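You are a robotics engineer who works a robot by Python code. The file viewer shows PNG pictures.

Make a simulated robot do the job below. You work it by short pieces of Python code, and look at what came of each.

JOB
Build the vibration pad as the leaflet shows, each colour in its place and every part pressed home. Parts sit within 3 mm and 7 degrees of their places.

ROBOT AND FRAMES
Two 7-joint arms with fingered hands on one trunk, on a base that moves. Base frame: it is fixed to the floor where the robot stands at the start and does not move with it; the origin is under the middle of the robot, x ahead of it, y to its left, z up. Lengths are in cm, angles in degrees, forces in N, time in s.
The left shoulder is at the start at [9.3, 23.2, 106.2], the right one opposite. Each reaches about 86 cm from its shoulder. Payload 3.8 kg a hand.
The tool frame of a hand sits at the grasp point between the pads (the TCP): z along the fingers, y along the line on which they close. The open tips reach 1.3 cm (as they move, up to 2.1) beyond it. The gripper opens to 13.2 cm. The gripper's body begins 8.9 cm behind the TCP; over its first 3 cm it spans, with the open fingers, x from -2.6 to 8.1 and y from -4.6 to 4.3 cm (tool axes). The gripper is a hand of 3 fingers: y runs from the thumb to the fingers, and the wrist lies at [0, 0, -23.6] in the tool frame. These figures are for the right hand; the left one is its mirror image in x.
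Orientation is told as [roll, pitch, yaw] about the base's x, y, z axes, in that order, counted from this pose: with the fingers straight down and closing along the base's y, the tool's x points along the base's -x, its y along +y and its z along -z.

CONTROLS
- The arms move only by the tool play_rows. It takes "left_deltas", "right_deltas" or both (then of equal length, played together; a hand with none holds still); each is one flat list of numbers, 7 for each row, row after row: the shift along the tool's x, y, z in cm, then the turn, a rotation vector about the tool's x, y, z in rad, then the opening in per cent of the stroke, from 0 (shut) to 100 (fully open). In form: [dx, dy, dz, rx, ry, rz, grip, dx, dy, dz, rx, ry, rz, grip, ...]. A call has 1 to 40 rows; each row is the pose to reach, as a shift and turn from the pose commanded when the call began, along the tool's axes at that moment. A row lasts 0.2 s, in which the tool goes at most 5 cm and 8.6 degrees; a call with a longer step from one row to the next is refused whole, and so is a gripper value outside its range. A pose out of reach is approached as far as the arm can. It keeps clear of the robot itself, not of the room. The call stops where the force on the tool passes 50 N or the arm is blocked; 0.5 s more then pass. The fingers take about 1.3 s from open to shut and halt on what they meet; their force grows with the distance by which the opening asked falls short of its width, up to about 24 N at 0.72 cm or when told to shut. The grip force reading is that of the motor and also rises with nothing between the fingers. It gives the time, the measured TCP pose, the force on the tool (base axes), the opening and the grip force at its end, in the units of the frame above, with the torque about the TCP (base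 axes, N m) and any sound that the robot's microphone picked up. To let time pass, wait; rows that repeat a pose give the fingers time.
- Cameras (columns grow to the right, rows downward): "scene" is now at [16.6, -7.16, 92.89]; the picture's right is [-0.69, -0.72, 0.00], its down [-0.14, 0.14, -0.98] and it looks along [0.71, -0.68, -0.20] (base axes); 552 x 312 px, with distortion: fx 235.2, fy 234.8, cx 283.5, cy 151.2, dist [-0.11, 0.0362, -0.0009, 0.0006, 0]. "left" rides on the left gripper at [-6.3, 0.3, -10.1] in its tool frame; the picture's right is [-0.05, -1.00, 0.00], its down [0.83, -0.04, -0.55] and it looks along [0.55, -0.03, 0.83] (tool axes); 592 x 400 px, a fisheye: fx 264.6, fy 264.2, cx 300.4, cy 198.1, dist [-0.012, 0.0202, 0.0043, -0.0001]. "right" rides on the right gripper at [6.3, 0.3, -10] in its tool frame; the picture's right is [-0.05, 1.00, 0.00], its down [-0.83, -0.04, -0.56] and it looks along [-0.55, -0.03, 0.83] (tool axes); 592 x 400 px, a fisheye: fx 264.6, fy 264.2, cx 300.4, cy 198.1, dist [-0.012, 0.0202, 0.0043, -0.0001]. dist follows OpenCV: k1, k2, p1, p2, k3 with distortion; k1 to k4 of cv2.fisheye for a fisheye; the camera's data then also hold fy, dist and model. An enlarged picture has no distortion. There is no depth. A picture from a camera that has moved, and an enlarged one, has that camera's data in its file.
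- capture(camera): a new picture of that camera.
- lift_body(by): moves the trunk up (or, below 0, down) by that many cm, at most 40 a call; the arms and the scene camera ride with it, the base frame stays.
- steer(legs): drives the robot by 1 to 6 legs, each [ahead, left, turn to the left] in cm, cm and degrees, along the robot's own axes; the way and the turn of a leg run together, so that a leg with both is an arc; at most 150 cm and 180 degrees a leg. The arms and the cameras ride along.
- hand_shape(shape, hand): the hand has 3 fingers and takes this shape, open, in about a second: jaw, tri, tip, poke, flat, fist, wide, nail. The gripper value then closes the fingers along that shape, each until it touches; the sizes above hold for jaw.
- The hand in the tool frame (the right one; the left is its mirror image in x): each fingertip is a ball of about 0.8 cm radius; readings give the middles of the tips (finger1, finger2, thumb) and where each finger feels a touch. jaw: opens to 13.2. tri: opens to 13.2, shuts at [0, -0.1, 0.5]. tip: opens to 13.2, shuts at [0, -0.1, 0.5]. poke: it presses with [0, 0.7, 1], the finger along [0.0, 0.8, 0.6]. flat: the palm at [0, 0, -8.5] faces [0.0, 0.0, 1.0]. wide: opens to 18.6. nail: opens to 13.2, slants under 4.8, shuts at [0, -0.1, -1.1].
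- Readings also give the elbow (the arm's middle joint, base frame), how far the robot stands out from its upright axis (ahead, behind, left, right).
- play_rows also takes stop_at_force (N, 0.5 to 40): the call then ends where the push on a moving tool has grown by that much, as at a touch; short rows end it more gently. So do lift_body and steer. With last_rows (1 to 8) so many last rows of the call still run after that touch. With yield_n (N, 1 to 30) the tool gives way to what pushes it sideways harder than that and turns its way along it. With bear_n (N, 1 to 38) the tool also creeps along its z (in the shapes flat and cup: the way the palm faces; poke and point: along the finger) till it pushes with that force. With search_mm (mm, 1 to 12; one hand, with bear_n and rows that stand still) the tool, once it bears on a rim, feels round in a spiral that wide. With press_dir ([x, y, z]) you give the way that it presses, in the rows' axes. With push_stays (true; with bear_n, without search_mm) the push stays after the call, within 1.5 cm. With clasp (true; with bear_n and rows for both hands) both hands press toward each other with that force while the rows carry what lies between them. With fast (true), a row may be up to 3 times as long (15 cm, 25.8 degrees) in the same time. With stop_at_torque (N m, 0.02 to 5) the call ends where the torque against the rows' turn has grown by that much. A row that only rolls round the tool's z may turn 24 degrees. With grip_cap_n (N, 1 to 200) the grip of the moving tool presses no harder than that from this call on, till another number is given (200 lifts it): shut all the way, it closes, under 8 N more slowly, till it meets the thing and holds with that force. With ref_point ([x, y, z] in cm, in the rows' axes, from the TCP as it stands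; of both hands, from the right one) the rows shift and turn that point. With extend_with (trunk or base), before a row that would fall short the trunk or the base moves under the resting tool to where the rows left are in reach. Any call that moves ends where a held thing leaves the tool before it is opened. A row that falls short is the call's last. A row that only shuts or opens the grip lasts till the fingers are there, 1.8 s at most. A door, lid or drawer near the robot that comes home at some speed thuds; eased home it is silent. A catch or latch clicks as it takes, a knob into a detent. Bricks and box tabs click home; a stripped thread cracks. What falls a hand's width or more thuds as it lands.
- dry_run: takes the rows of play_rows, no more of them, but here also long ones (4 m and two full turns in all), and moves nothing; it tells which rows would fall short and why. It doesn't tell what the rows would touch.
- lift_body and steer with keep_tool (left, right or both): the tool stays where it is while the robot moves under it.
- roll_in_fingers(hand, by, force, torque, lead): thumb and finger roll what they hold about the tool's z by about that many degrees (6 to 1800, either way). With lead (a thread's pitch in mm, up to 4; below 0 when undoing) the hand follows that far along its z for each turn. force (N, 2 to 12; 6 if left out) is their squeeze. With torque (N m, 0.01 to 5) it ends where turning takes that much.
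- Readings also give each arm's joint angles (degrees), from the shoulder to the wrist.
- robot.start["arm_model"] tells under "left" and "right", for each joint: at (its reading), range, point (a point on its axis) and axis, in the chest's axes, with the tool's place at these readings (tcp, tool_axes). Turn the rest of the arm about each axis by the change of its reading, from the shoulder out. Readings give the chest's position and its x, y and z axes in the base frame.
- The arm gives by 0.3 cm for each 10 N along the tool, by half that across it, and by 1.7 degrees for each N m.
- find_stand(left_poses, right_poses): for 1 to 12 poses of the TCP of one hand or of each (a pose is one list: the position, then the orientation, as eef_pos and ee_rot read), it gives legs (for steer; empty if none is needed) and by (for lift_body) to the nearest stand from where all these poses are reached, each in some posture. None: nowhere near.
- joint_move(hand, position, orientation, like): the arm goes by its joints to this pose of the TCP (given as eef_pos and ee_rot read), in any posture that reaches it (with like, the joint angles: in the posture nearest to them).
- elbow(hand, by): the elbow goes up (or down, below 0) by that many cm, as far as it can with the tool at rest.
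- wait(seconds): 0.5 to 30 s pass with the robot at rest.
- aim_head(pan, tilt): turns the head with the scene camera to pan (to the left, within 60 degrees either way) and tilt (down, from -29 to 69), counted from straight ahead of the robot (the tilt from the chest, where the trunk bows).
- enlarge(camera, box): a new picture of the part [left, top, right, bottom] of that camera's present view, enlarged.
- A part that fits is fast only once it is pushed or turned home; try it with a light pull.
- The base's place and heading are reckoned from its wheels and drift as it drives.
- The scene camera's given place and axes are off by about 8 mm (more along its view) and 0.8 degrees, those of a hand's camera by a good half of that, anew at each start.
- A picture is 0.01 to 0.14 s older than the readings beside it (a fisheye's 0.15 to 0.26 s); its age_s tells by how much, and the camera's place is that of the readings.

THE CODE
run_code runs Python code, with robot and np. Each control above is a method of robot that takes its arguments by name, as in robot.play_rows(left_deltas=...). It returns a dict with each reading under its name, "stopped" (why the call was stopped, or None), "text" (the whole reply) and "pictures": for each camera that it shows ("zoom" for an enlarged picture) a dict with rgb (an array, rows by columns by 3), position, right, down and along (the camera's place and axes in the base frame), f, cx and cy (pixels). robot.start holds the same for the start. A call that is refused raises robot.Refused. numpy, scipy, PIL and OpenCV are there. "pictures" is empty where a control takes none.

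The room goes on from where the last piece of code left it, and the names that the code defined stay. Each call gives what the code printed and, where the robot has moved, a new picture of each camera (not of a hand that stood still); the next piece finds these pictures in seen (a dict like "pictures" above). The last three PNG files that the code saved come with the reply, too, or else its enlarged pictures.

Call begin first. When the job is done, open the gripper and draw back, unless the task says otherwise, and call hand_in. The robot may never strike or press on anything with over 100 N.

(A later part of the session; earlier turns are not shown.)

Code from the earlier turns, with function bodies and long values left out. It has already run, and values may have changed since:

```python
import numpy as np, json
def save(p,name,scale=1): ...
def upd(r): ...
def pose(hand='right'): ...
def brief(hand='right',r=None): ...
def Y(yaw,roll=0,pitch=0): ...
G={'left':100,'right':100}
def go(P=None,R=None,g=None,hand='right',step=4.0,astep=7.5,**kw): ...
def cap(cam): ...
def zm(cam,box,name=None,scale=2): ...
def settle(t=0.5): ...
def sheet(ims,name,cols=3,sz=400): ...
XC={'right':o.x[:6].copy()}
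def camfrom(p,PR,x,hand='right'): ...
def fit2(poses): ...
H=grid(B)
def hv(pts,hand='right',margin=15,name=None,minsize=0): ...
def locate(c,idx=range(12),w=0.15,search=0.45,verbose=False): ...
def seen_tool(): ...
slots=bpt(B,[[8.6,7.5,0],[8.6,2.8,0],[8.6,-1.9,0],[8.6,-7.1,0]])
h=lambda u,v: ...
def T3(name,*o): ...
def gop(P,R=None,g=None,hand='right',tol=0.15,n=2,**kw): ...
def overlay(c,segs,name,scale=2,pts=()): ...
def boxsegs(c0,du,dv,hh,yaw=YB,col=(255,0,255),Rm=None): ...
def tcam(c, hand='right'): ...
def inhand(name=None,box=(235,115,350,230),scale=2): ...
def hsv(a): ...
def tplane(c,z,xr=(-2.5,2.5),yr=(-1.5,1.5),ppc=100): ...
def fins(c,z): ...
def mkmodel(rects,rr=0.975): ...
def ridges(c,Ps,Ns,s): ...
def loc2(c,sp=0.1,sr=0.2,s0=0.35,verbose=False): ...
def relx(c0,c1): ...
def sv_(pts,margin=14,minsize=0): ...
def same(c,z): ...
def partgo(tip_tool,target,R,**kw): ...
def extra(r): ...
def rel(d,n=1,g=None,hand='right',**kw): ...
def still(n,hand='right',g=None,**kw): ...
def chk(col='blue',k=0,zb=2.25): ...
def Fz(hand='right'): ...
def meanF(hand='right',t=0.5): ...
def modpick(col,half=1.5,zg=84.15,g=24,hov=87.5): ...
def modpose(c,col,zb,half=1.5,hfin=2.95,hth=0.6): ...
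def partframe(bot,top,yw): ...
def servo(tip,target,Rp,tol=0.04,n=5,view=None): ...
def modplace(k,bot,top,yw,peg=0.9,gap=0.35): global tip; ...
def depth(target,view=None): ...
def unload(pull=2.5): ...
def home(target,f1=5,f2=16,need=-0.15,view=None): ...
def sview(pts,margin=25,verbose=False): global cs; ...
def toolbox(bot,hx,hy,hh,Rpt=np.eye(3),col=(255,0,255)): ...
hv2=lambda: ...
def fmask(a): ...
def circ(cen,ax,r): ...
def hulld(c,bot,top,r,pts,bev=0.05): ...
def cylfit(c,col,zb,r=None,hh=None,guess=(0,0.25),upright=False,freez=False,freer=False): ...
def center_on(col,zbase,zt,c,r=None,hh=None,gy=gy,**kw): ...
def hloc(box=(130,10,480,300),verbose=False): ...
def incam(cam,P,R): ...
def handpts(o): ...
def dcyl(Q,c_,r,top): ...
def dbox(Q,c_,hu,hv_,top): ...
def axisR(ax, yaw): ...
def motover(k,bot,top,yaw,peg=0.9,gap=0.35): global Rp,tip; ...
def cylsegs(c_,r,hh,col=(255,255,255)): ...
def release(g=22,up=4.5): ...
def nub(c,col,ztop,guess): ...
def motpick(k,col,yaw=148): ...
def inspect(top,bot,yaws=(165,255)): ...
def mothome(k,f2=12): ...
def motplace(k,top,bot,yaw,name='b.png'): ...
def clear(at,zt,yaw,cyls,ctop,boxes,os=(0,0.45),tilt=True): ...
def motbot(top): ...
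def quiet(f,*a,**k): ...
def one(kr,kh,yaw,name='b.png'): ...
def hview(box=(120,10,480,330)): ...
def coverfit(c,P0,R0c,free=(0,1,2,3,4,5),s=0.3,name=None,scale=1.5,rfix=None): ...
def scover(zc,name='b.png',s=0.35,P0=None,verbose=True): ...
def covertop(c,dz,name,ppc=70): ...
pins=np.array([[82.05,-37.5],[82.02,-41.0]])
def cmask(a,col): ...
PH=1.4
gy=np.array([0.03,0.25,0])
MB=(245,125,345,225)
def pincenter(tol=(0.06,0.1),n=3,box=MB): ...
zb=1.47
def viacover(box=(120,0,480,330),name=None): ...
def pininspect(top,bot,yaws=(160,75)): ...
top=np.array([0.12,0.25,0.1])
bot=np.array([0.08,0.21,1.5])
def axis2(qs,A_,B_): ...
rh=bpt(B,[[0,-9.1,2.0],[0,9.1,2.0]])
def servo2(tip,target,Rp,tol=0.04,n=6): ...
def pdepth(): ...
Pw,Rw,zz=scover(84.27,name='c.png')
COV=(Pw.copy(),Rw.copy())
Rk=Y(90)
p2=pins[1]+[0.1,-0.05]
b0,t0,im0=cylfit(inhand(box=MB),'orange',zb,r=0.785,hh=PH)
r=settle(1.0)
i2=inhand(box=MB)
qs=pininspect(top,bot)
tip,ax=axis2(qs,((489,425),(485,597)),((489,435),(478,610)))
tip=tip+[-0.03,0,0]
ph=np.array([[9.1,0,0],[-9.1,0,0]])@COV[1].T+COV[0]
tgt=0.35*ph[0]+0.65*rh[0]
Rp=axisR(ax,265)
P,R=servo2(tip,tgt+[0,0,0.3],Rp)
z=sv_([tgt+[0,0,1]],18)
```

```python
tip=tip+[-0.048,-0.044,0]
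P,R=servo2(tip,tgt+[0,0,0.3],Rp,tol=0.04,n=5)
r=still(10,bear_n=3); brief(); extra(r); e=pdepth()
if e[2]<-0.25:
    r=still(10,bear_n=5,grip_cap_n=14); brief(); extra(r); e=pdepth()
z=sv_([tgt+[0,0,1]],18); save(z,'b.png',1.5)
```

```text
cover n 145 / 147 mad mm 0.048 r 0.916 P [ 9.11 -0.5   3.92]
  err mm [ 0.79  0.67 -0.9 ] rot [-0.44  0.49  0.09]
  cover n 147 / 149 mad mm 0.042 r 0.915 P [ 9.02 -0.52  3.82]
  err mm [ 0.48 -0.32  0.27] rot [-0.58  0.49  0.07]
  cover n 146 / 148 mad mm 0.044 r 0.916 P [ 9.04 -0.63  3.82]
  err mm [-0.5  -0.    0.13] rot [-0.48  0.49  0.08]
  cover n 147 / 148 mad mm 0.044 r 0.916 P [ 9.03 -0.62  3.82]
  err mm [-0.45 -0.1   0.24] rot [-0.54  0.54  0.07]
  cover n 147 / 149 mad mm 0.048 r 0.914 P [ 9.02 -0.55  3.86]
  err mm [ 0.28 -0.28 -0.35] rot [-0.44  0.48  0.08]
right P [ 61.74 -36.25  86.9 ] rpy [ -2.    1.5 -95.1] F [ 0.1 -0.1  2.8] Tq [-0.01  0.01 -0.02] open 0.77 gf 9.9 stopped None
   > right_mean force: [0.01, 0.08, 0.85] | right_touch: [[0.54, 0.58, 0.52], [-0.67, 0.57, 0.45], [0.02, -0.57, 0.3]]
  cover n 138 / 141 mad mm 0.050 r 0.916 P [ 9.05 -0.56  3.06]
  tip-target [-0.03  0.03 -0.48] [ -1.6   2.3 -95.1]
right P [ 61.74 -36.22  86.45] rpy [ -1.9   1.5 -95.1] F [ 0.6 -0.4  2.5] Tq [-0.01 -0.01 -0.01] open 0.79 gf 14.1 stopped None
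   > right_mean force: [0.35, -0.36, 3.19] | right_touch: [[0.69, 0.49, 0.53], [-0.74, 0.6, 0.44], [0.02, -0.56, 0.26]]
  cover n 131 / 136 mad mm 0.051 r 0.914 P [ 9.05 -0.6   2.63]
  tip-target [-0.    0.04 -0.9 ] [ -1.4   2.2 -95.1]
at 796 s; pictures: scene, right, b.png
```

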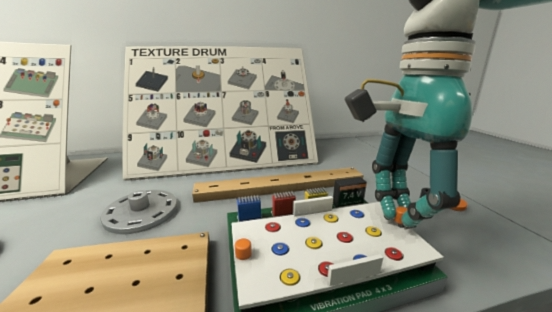

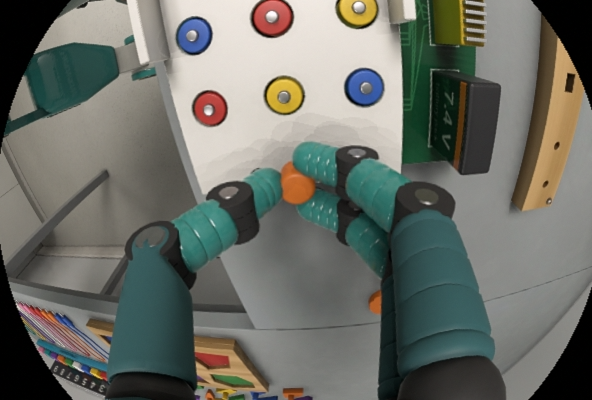

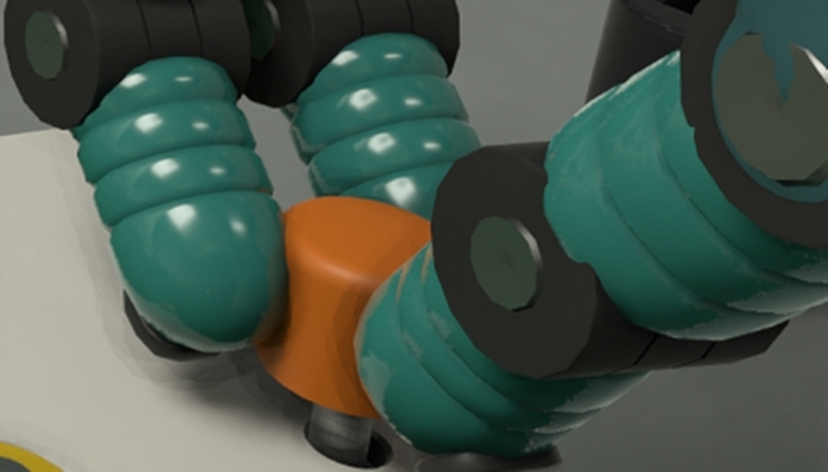

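```python
r=still(10,bear_n=10,grip_cap_n=18); brief(); extra(r); e=pdepth()
r=still(10,bear_n=16,grip_cap_n=22); brief(); extra(r); e=pdepth()
z=sv_([tgt+[0,0,0.7]],18); save(z,'b.png',1.5)
```

```text
right P [ 61.73 -36.29  86.12] rpy [ -1.8   1.9 -95.1] F [ 0.5 -1.3  9.2] Tq [-0.03 -0.03  0.01] open 0.71 gf 17.9 stopped None
   > right_mean force: [-0.02, -0.95, 7.29] | right_touch: [[0.74, 0.52, 0.52], [-0.63, 0.59, 0.38], [0.0, -0.53, 0.33]]
  cover n 129 / 132 mad mm 0.048 r 0.916 P [ 9.05 -0.56  2.31]
  tip-target [-0.05  0.07 -1.32] [ -1.6   2.9 -95.1]
right P [ 61.86 -36.24  85.58] rpy [ -1.7   1.9 -95.1] F [ 0.3 -2.7 15.1] Tq [-0.04 -0.04 -0.03] open 0.83 gf 21.7 stopped None
   > right_mean force: [-0.77, -2.04, 13.81] | right_touch: [[0.63, 0.52, 0.58], [-0.7, 0.57, 0.66], [0.05, -0.62, 0.28]] | heard: snap
  cover n 124 / 130 mad mm 0.050 r 0.915 P [ 9.06 -0.61  1.94]
  tip-target [-0.02  0.07 -1.67] [ -1.4   2.7 -95.1]
at 800 s; pictures: scene, right, b.png
```

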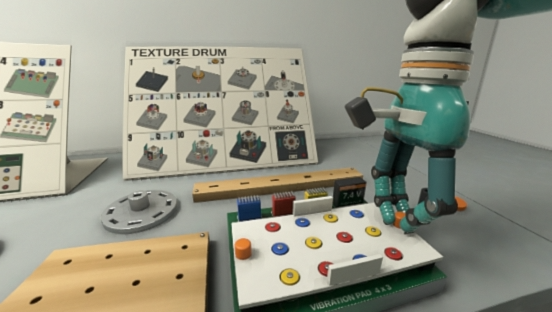

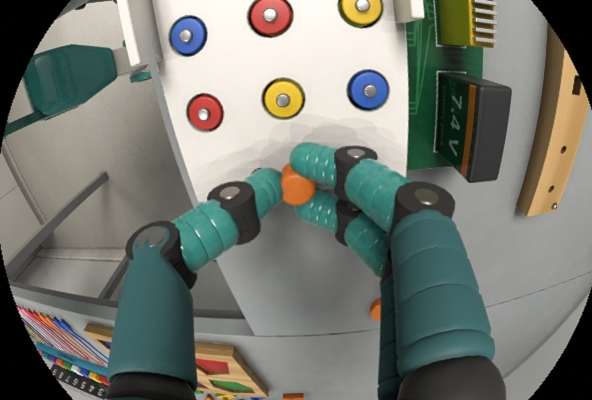

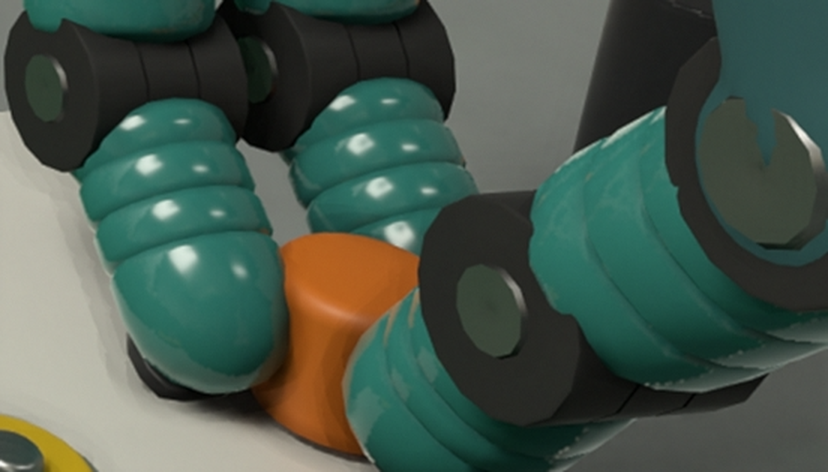

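```python
release(g=15,up=6)
go([63,-30,94],Y(180),g=100,step=2,astep=6); go([64,-27,95],Y(180)); settle(); brief()
z=zm('right',(160,10,440,230)); save(z,'a.png',2)
Pw,Rw,zz=scover(84.27,name=None)
z=sv_([rh[0]+[0,0,0.6]],13); overlay(z,cylsegs(rh[0],0.79,1.4),'b.png',scale=1.5);
upd(robot.aim_head(pan=-15,tilt=30))
z=sv_([rh[1]+[0,0,0.6]],16); overlay(z,cylsegs(rh[1],0.79,1.4),'c.png',scale=1.5);
```

```text
F [-0.05 -2.21 14.3 ] z 85.58
   F [ 0.6  -2.21  4.65] z 85.61
   F [ 2.13 -2.04 -2.79] z 85.66
holds True
right P [ 61.75 -36.04  86.11] rpy [ -1.7   1.8 -95.1] F [0.1 0.1 5.6] Tq [-0.05 -0.07 -0.04] open 1.98 gf 0.1 stopped None
[[1.19, 1.71, 0.49], [-1.19, 1.81, 0.59], [-0.02, -1.97, 0.39]]
   > right_mean force: [-0.16, 0.14, 3.8] | right_touch: [-, [-1.0, 1.75, 1.48], -]
right P [ 61.67 -36.11  91.73] rpy [ -2.1   1.9 -95.2] F [ 0.1  0.1 -0.3] Tq [0.03 0.01 0.02] open 2.01 gf 0.1 stopped None
right P [ 64.18 -26.96  95.14] rpy [  0.1   0.4 180. ] F [-1.4  0.3 -0.5] Tq [0.   0.   0.01] open 13.14 gf 0.0 stopped None
loc2: few 4
  cover n 209 / 213 mad mm 0.056 r 0.917 P [ 61.99 -27.18  84.27]
  scene: off mm [-0.5  -0.08] z 84.27 rot [-0.04 -0.09 -0.28]
at 815 s; pictures: scene, right, a.png, b.png, c.png
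```

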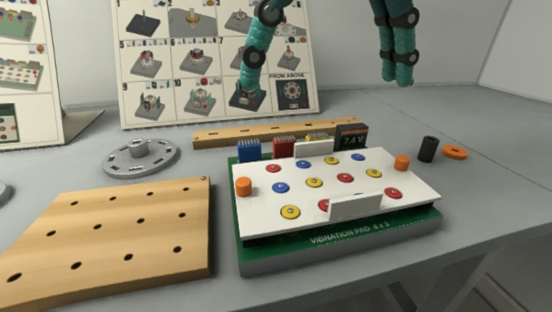

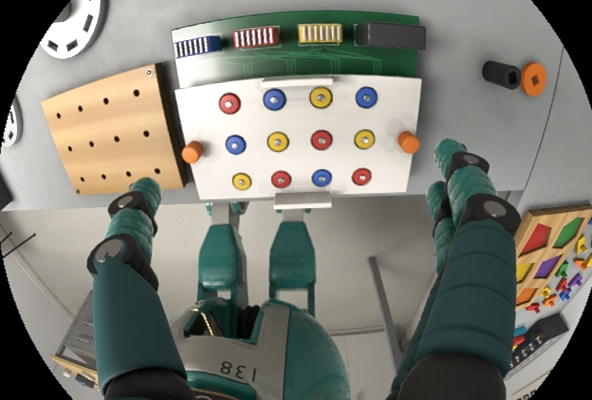

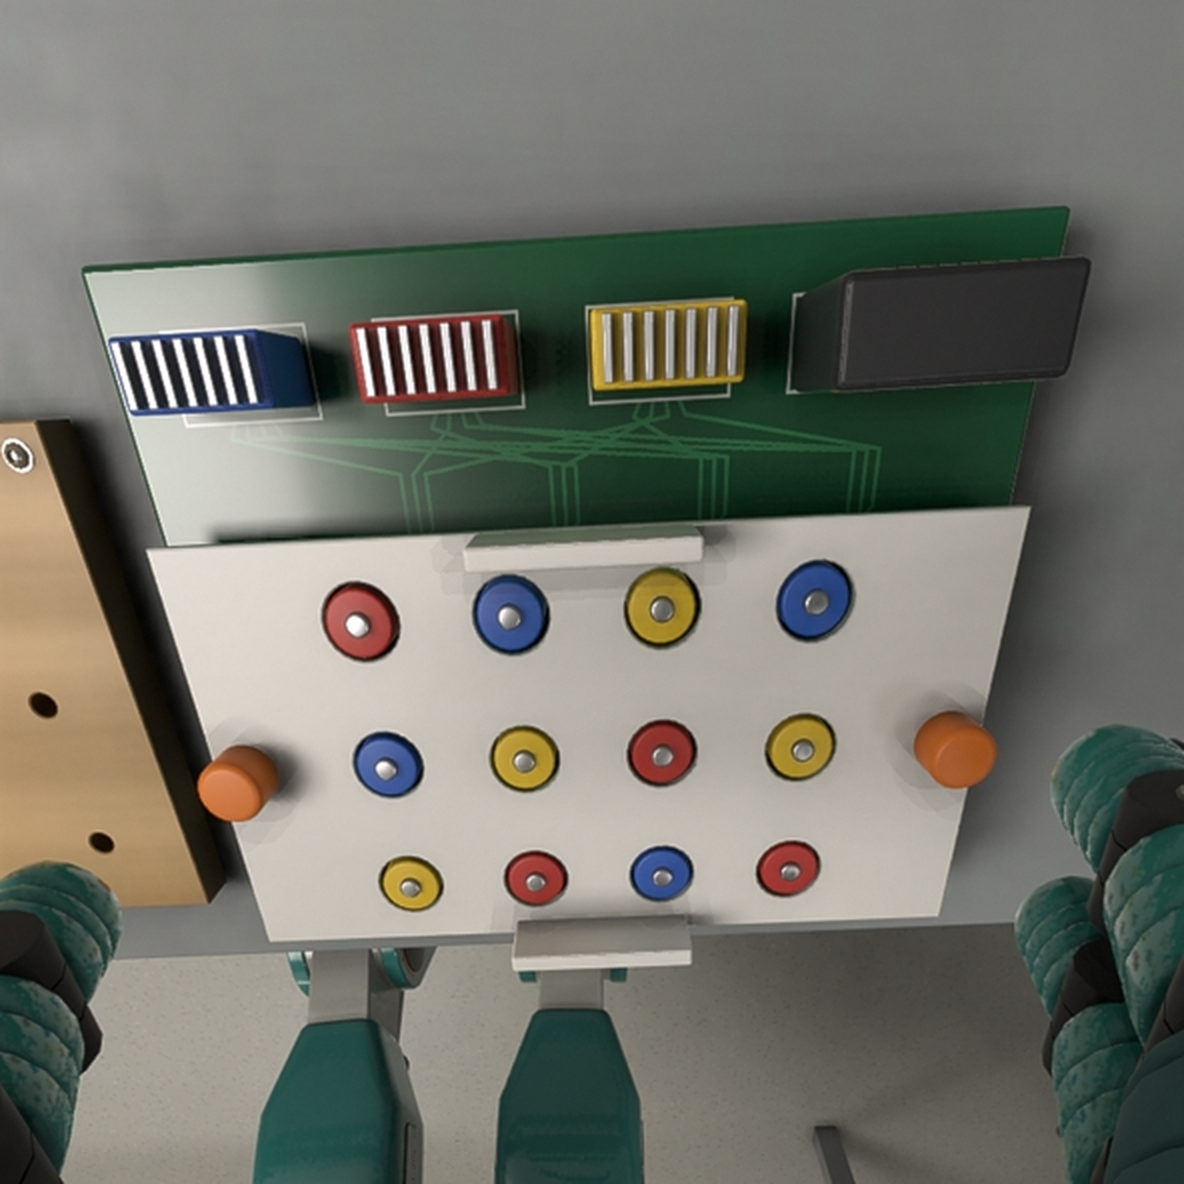

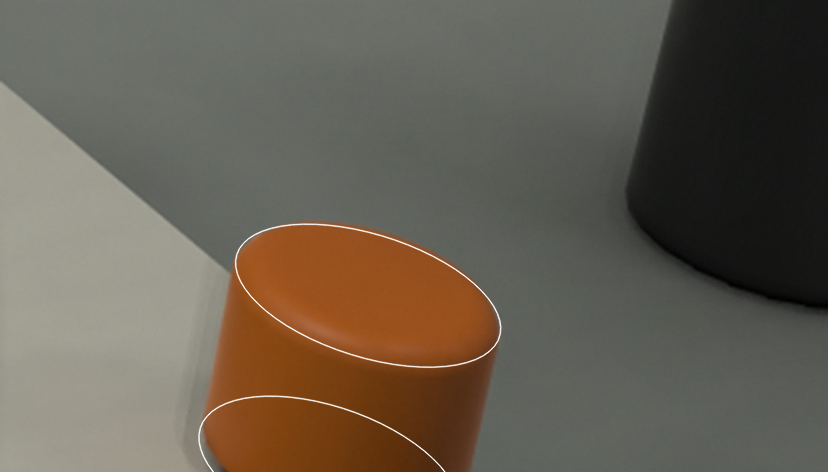

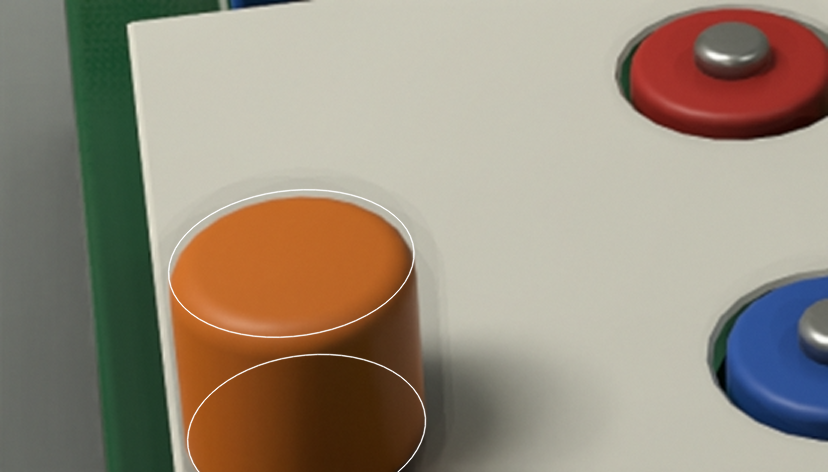

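```python
go([66,-30,104],Y(150),step=2.5)
r=upd(robot.lift_body(by=-8)); brief(); brief('left'); upd(robot.aim_head(pan=-25,tilt=15)); settle()
z=sv_([rh[0]+[0,0,0.4]],15); save(z,'a.png',2); print(z['position']); zR=z
z=sv_([rh[1]+[0,0,0.4]],22); save(z,'b.png',2); zL=z
z=sv_(np.r_[slots+[0,0,1.5],rh],12); save(z,'c.png',2)
```

```text
right P [ 65.8  -29.96  95.99] rpy [ -0.3   0.  150.2] F [-0.5 -0.  -0.6] Tq [-0.02 -0.02  0.  ] open 13.14 gf 0.1 stopped None
left P [ 55.27  22.   101.76] rpy [-0.1 -0.1  0.1] F [ 0.8 -0.8 -0.6] Tq [ 0.01 -0.02 -0.02] open 13.2 gf 0.0 stopped None
[ 42.22 -18.84  92.79]
at 819 s; pictures: scene, right, left, a.png, b.png, c.png
```

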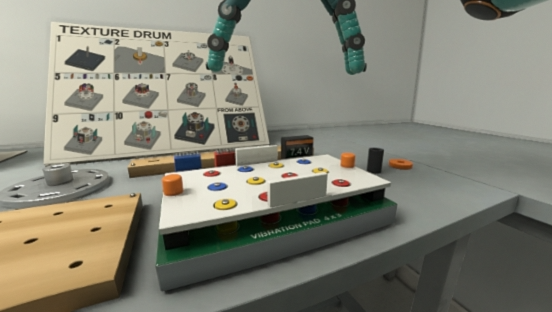

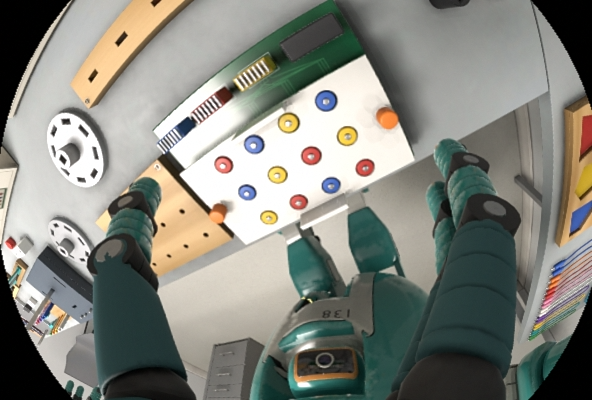

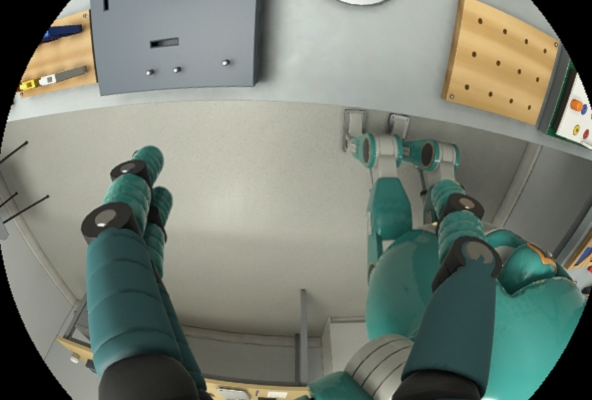

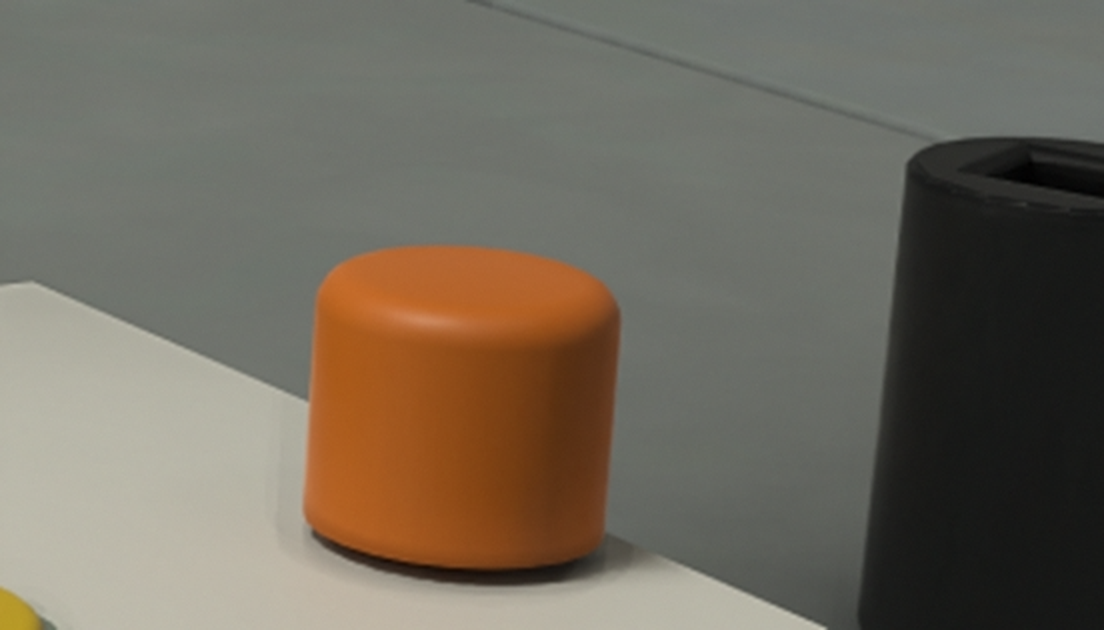

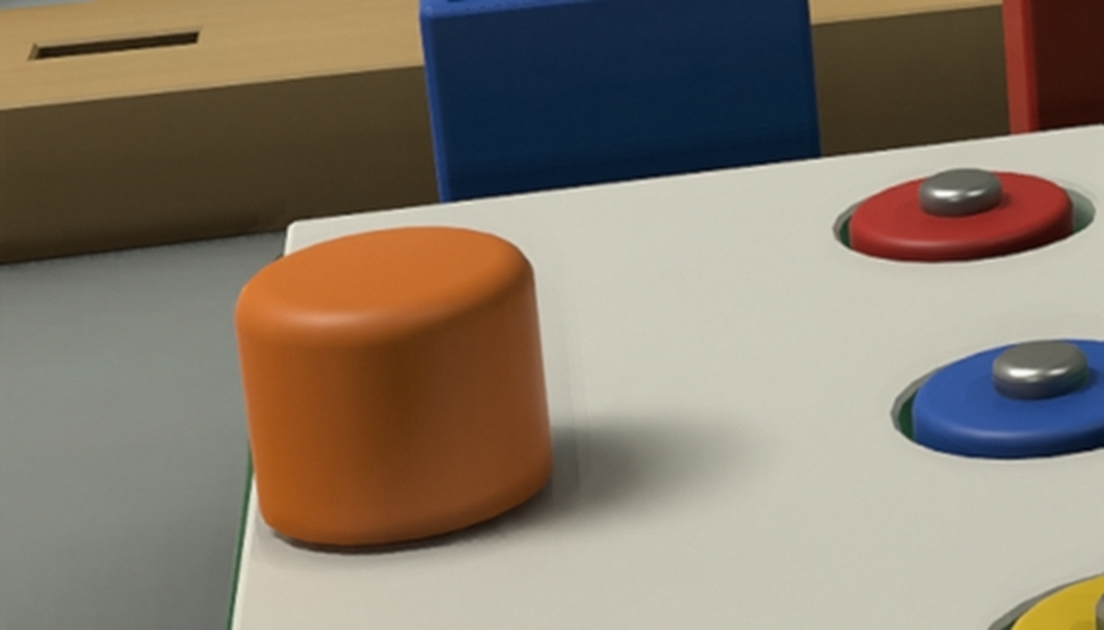

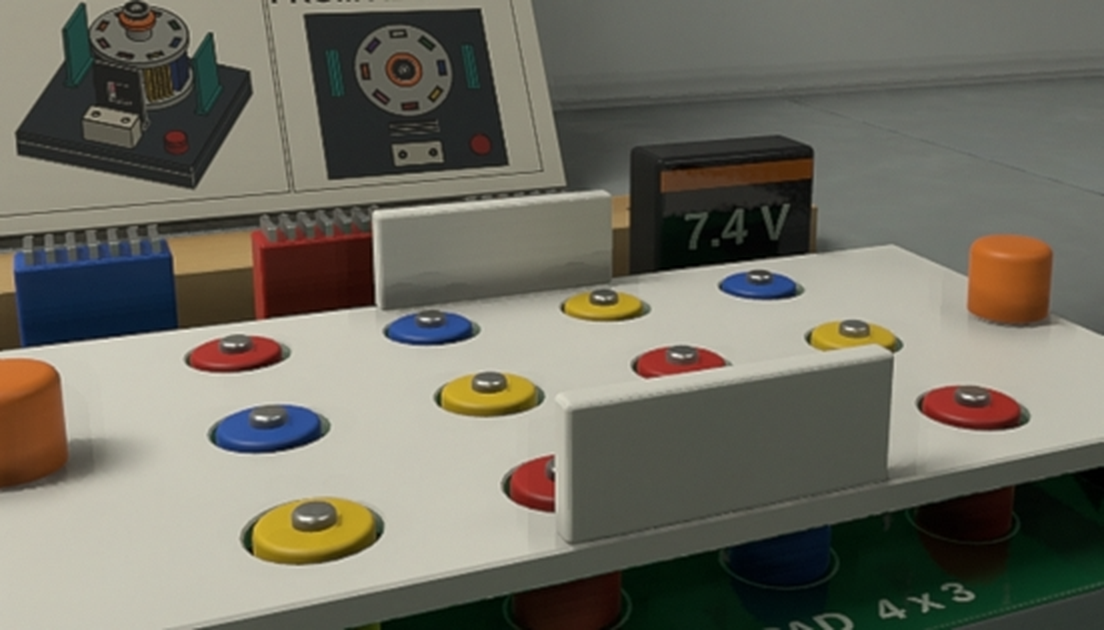

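```python
r=upd(robot.lift_body(by=8)); upd(robot.aim_head(pan=-25,tilt=20))
go([62,-33,96],Y(180),step=2.5)
r=upd(robot.hand_shape(shape='poke',hand='right')); r=settle(); brief(); print(r['right_fingertips'])
P,R=pose(); z=sv_([P+[0,0,2]],55); save(z,'a.png',2)
```

```text
right P [ 61.93 -32.82  95.96] rpy [ -0.1   0.  180. ] F [-0.5  0.6 -0.7] Tq [-0.    0.01 -0.01] open 0.0 gf 0.2 stopped None
[[1.15, 1.67, -1.94], [-1.19, 1.41, -1.94], [0.03, 2.77, -1.45]]
at 825 s; pictures: scene, right, left, a.png
```

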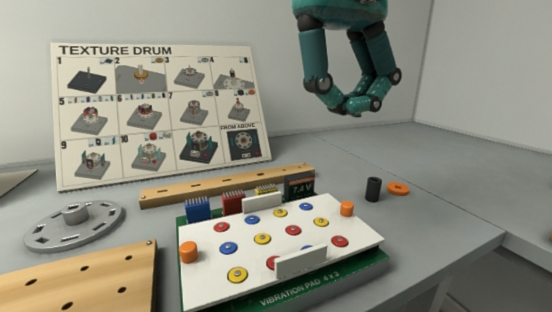

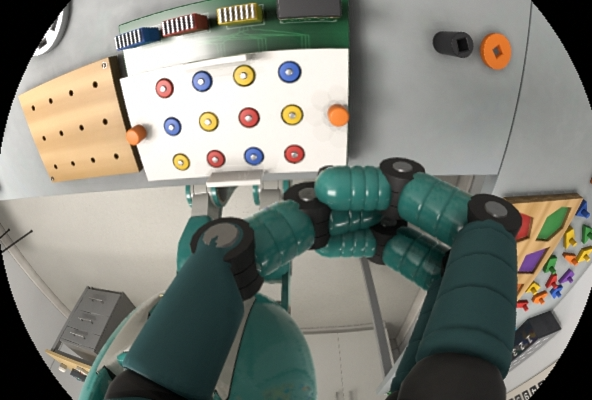

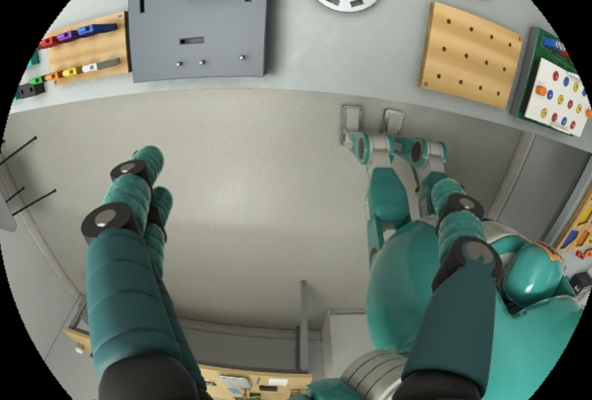

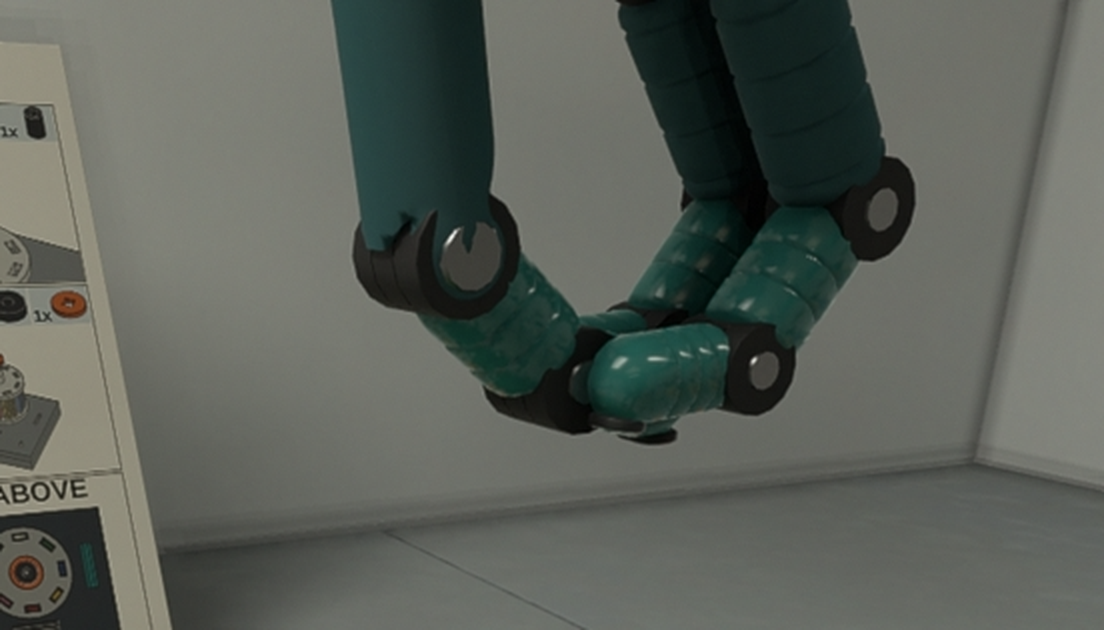

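```python
r=upd(robot.hand_shape(shape='jaw',hand='right')); G['right']=100; r=settle(1.5); print(r['right_fingertips'])
r=go(g=5); r=still(4); r=settle(); brief(); ft=np.array(r['right_fingertips']); print(ft)
tip=np.array([0,ft[2,1]-0.2,1.38]); ptop=rh[0]+[0,0,1.45]; Rp=Y(200)
partgo(tip,ptop+[0,0,4],Rp,step=2); partgo(tip,ptop+[0,0,0.6],Rp,step=1,stop_at_force=3); settle(); brief()
P,R=viacover(); print('err',ptop+[0,0,0.6]-(P+R@tip))
z=sv_([ptop],24); save(z,'b.png',1.5)
```

```text
[[1.14, 7.47, 0.41], [-1.21, 7.26, 0.53], [-0.05, -7.64, 0.45]]
right P [ 61.92 -32.82  95.96] rpy [ -0.1   0.  180. ] F [-0.4  0.3 -0.7] Tq [0.01 0.   0.01] open 0.62 gf 0.1 stopped None
[[ 1.25  1.1   0.48]
 [-1.21  1.15  0.48]
 [ 0.02 -1.27  0.36]]
right P [ 62.47 -37.69  87.47] rpy [  -0.1    0.  -159.7] F [ 0.6 -0.5  0.1] Tq [ 0.04 -0.03  0.01] open 0.62 gf 0.0 stopped None
  cover n 159 / 166 mad mm 0.051 r 0.916 P [  3.26 -10.02   3.46]
err [0.06 0.06 0.03]
at 835 s; pictures: scene, right, b.png
```

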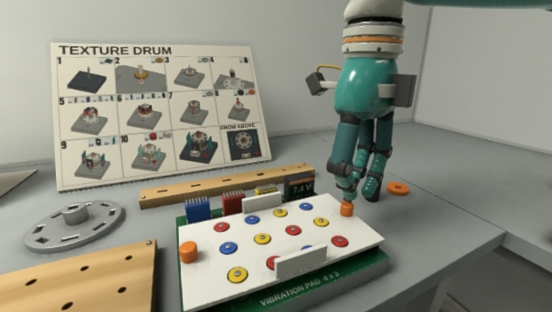

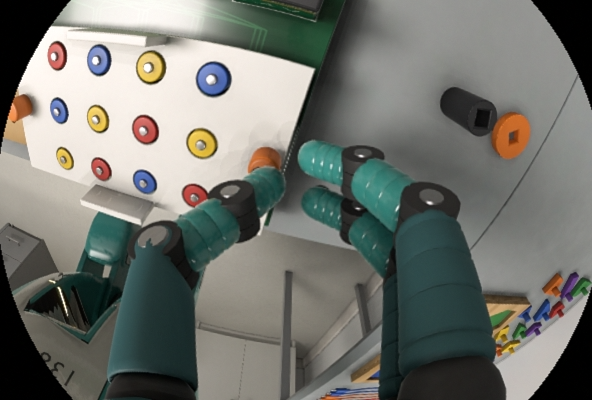

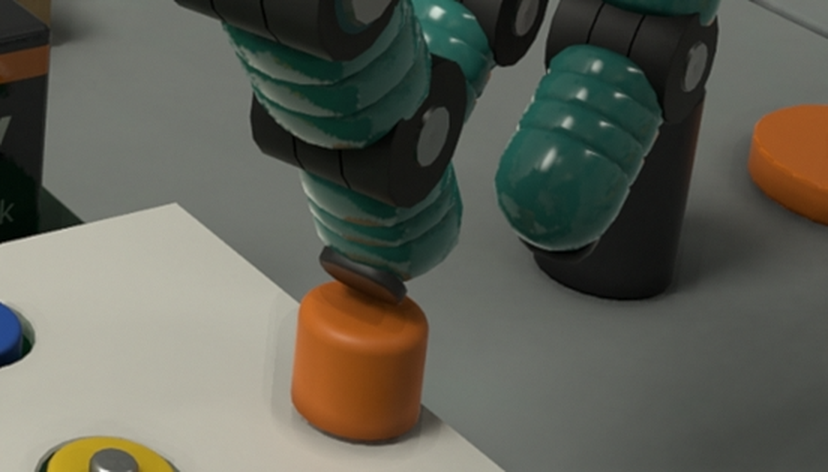

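```python
r=still(8,bear_n=6); brief(); extra(r); print(r['right_fingertips'])
za=sv_([ptop-[0,0,0.6]],20)
r=still(8,bear_n=17); brief(); extra(r); print(r['right_fingertips'])
zb_=sv_([ptop-[0,0,0.6]],20)
rel([0,0,1.0],n=4); rel([0,0,5],n=4); settle(); brief()
zc_=sv_([ptop-[0,0,0.6]],20)
save(np.concatenate([za['rgb'],zb_['rgb']],1),'a.png'); overlay(zc_,cylsegs(rh[0],0.79,1.4),'b.png');
```

```text
right P [ 62.49 -37.67  87.41] rpy [  -0.2    0.  -159.7] F [ 0.2 -0.5  6. ] Tq [ 0.03  0.02 -0.03] open 0.62 gf 0.1 stopped None
   > right_mean force: [-0.95, -0.19, 5.49] | right_touch: [-, -, [-0.34, -1.32, 1.35]]
[[1.25, 1.1, 0.48], [-1.21, 1.15, 0.48], [0.02, -1.27, 0.36]]
right P [ 62.42 -37.7   87.18] rpy [  -0.4    0.1 -159.7] F [-1.5 -2.9 15.8] Tq [0.17 0.14 0.06] open 0.62 gf 0.0 stopped None
   > right_mean force: [-2.82, -0.24, 15.42] | right_touch: [-, -, [-0.21, -1.27, 1.44]]
[[1.25, 1.1, 0.48], [-1.21, 1.15, 0.48], [0.02, -1.27, 0.36]]
right P [ 62.48 -37.67  92.54] rpy [  -0.2    0.  -159.7] F [ 0.6  0.4 -0.3] Tq [-0.03  0.02 -0.02] open 0.64 gf 0.0 stopped None
at 843 s; pictures: scene, right, a.png, b.png
```

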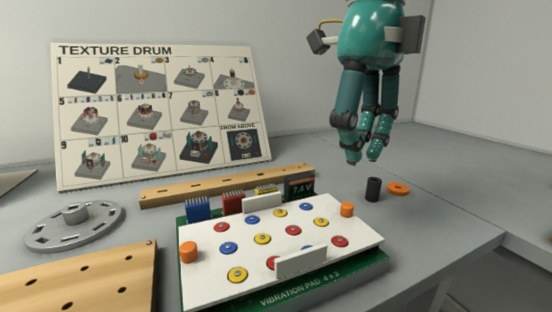

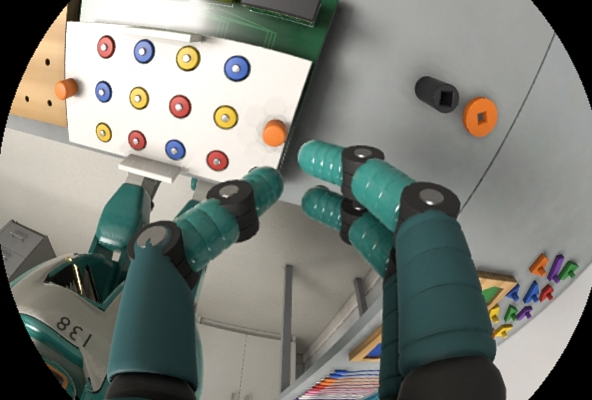

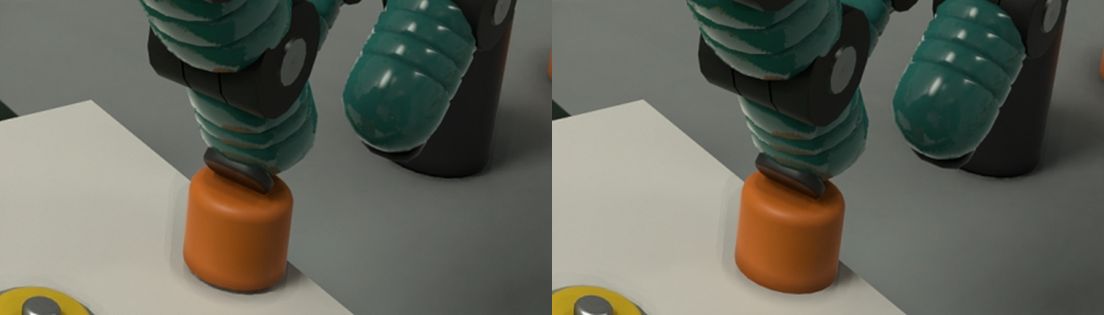

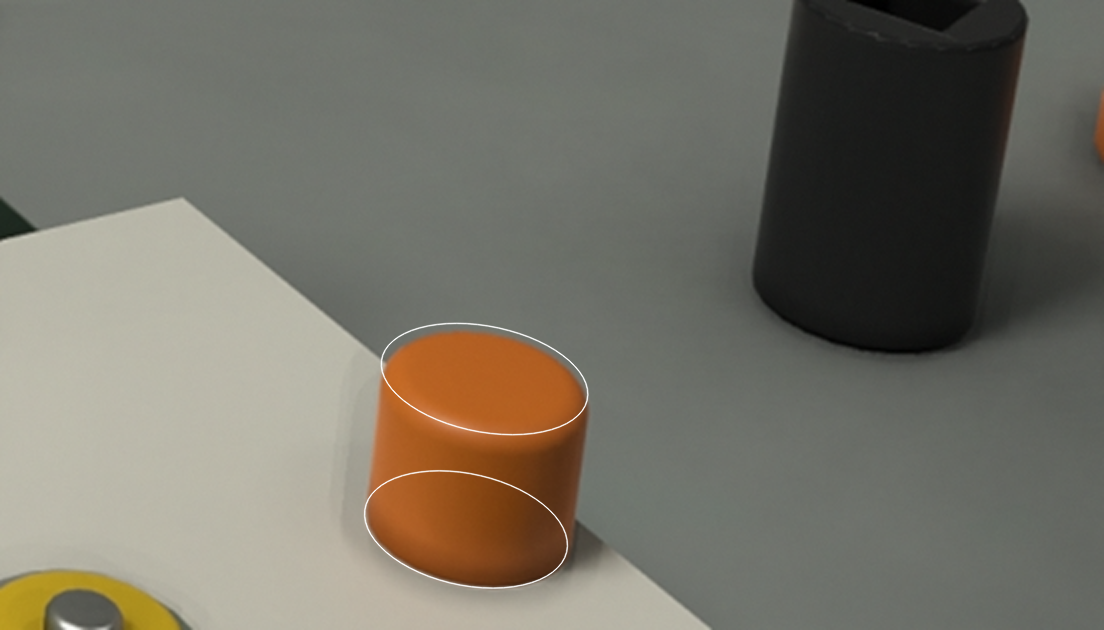

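```python
def toppress(pt,yaw=200,f=17):
    Rp=Y(yaw); P,R=pose(); go([P[0],P[1],max(P[2],91)]); partgo(tip,np.r_[pt[:2],89.8],Rp,step=2); partgo(tip,pt+[0,0,0.5],Rp,step=1,stop_at_force=3)
    r=still(8,bear_n=5); brief(); extra(r); za=sv_([pt-[0,0,0.6]],22)
    r=still(8,bear_n=f); brief(); extra(r); zb_=sv_([pt-[0,0,0.6]],22)
    rel([0,0,1.0],n=4); rel([0,0,3.5],n=3); settle()
    return np.concatenate([za['rgb'],zb_['rgb']],1)
a=toppress(rh[1]+[0,-0.1,1.4],180); save(a,'a.png')
b=toppress(slots[3]+[0,-0.1,3.85],180); save(b,'b.png')
```

```text
right P [ 62.18 -19.73  87.17] rpy [   0.1    0.1 -179.8] F [-0.1 -0.3  4.5] Tq [ 0.06 -0.02  0.  ] open 0.65 gf 0.1 stopped None
   > right_mean force: [0.28, 0.56, 4.02] | right_touch: [-, -, [0.02, -1.31, 1.43]]
right P [ 62.21 -19.47  87.23] rpy [  -0.3    0.2 -179.7] F [-0.4 -0.6 19.3] Tq [0.22 0.05 0.03] open 0.56 gf 0.0 stopped None
   > right_mean force: [0.08, 0.56, 15.12] | right_touch: [-, -, [-0.23, -1.25, 1.48]]
right P [ 70.31 -35.89  87.84] rpy [  0.    0.  179.9] F [-1.8  0.9  6.6] Tq [0.08 0.04 0.  ] open 0.56 gf 0.1 stopped None
   > right_mean force: [-0.15, 0.88, 4.62] | right_touch: [-, -, [-0.02, -1.41, 1.5]]
right P [ 70.4  -35.78  87.71] rpy [  -0.3    0.1 -179.9] F [-2.7  0.9 16.5] Tq [0.22 0.07 0.04] open 0.66 gf 0.0 stopped None
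   > right_mean force: [-1.37, 2.47, 15.18] | right_touch: [-, -, [-0.09, -1.26, 1.38]]
at 865 s; pictures: scene, right, a.png, b.png
```

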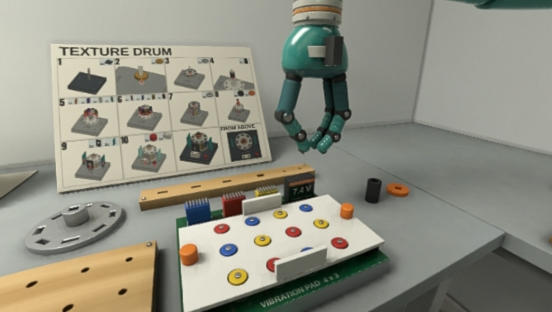

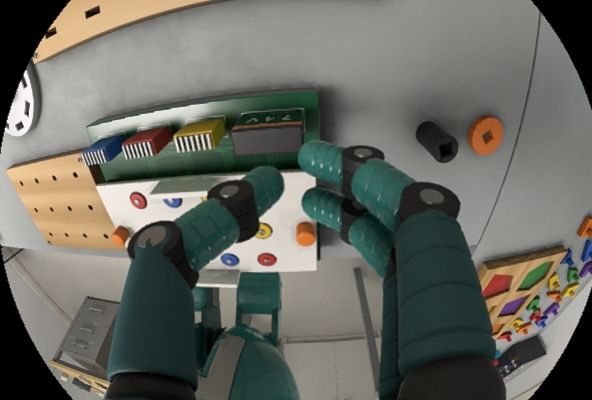

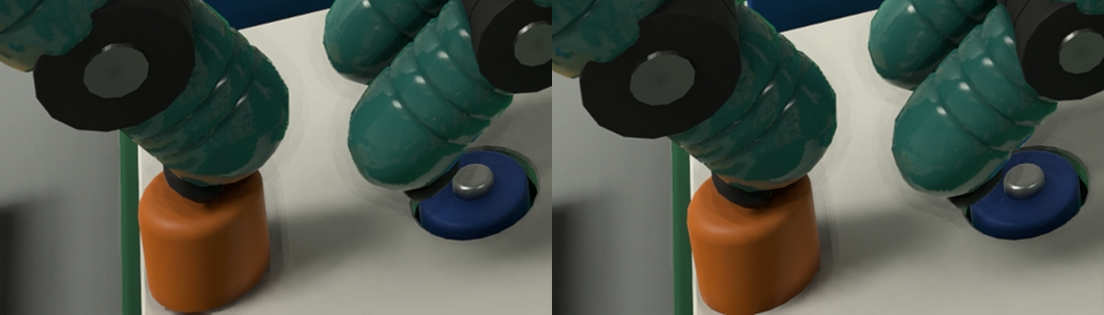

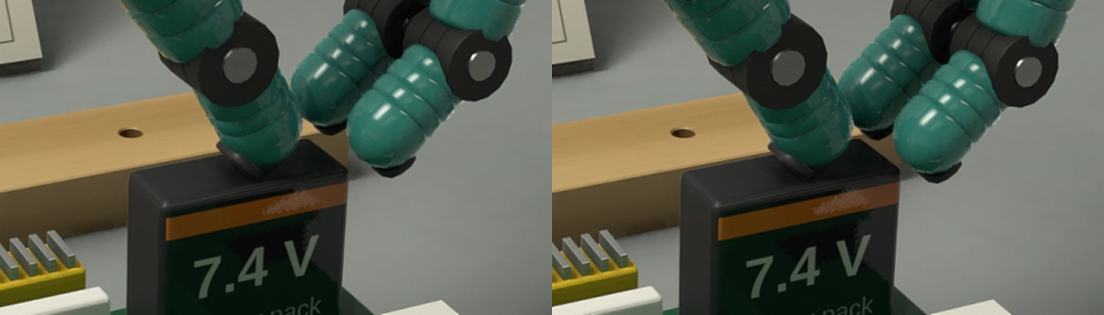

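```python
go([66,-28,94],Y(180),g=100,step=2); still(3); settle()
Pw,Rw,zz=scover(84.27,name=None); COV=(Pw.copy(),Rw.copy())
P,R=viacover((150,10,450,260)); z=zm('right',(160,10,440,240)); c=camfrom(z,(P,R),XC['right'])
segs=[]
for k in range(12): segs+=cylsegs(H[k],0.78,2.1)[1:]
for k in range(2): segs+=cylsegs(rh[k],0.79,1.3)[1:]
for k in range(3): segs+=boxsegs(slots[k],1.2,3.0,2.7,col=(255,255,255))[1:2]
segs+=boxsegs(slots[3],1.8,4.4,3.8,col=(255,255,255))[1:2]
overlay(c,segs,'a.png',scale=2)
go([60,-32,104],Y(150),step=3); go([54,-42,108],Y(120),step=3); settle(); brief(); brief('left')
upd(robot.aim_head(pan=-5,tilt=22)); save(cap('scene'),'b.png',2)
upd(robot.aim_head(pan=35,tilt=20)); save(cap('scene'),'c.png',2); upd(robot.aim_head(pan=-20,tilt=25))
```

```text
loc2: few 6
  cover n 208 / 210 mad mm 0.050 r 0.916 P [ 62.   -27.19  84.26]
  scene: off mm [-0.37 -0.15] z 84.26 rot [-0.02 -0.09 -0.26]
  cover n 221 / 235 mad mm 0.069 r 0.913 P [-4.   -0.68  9.81]
right P [ 54.11 -42.13 107.74] rpy [  0.   -0.1 119.9] F [ 0.4  0.5 -0.8] Tq [0.01 0.   0.  ] open 13.16 gf 0.1 stopped None
left P [ 55.07  21.9  109.9 ] rpy [0.1 0.1 0.2] F [ 0.3 -0.2  0.5] Tq [ 0.01  0.01 -0.02] open 13.2 gf 0.1 stopped None
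at 875 s; pictures: scene, right, a.png, b.png, c.png
```

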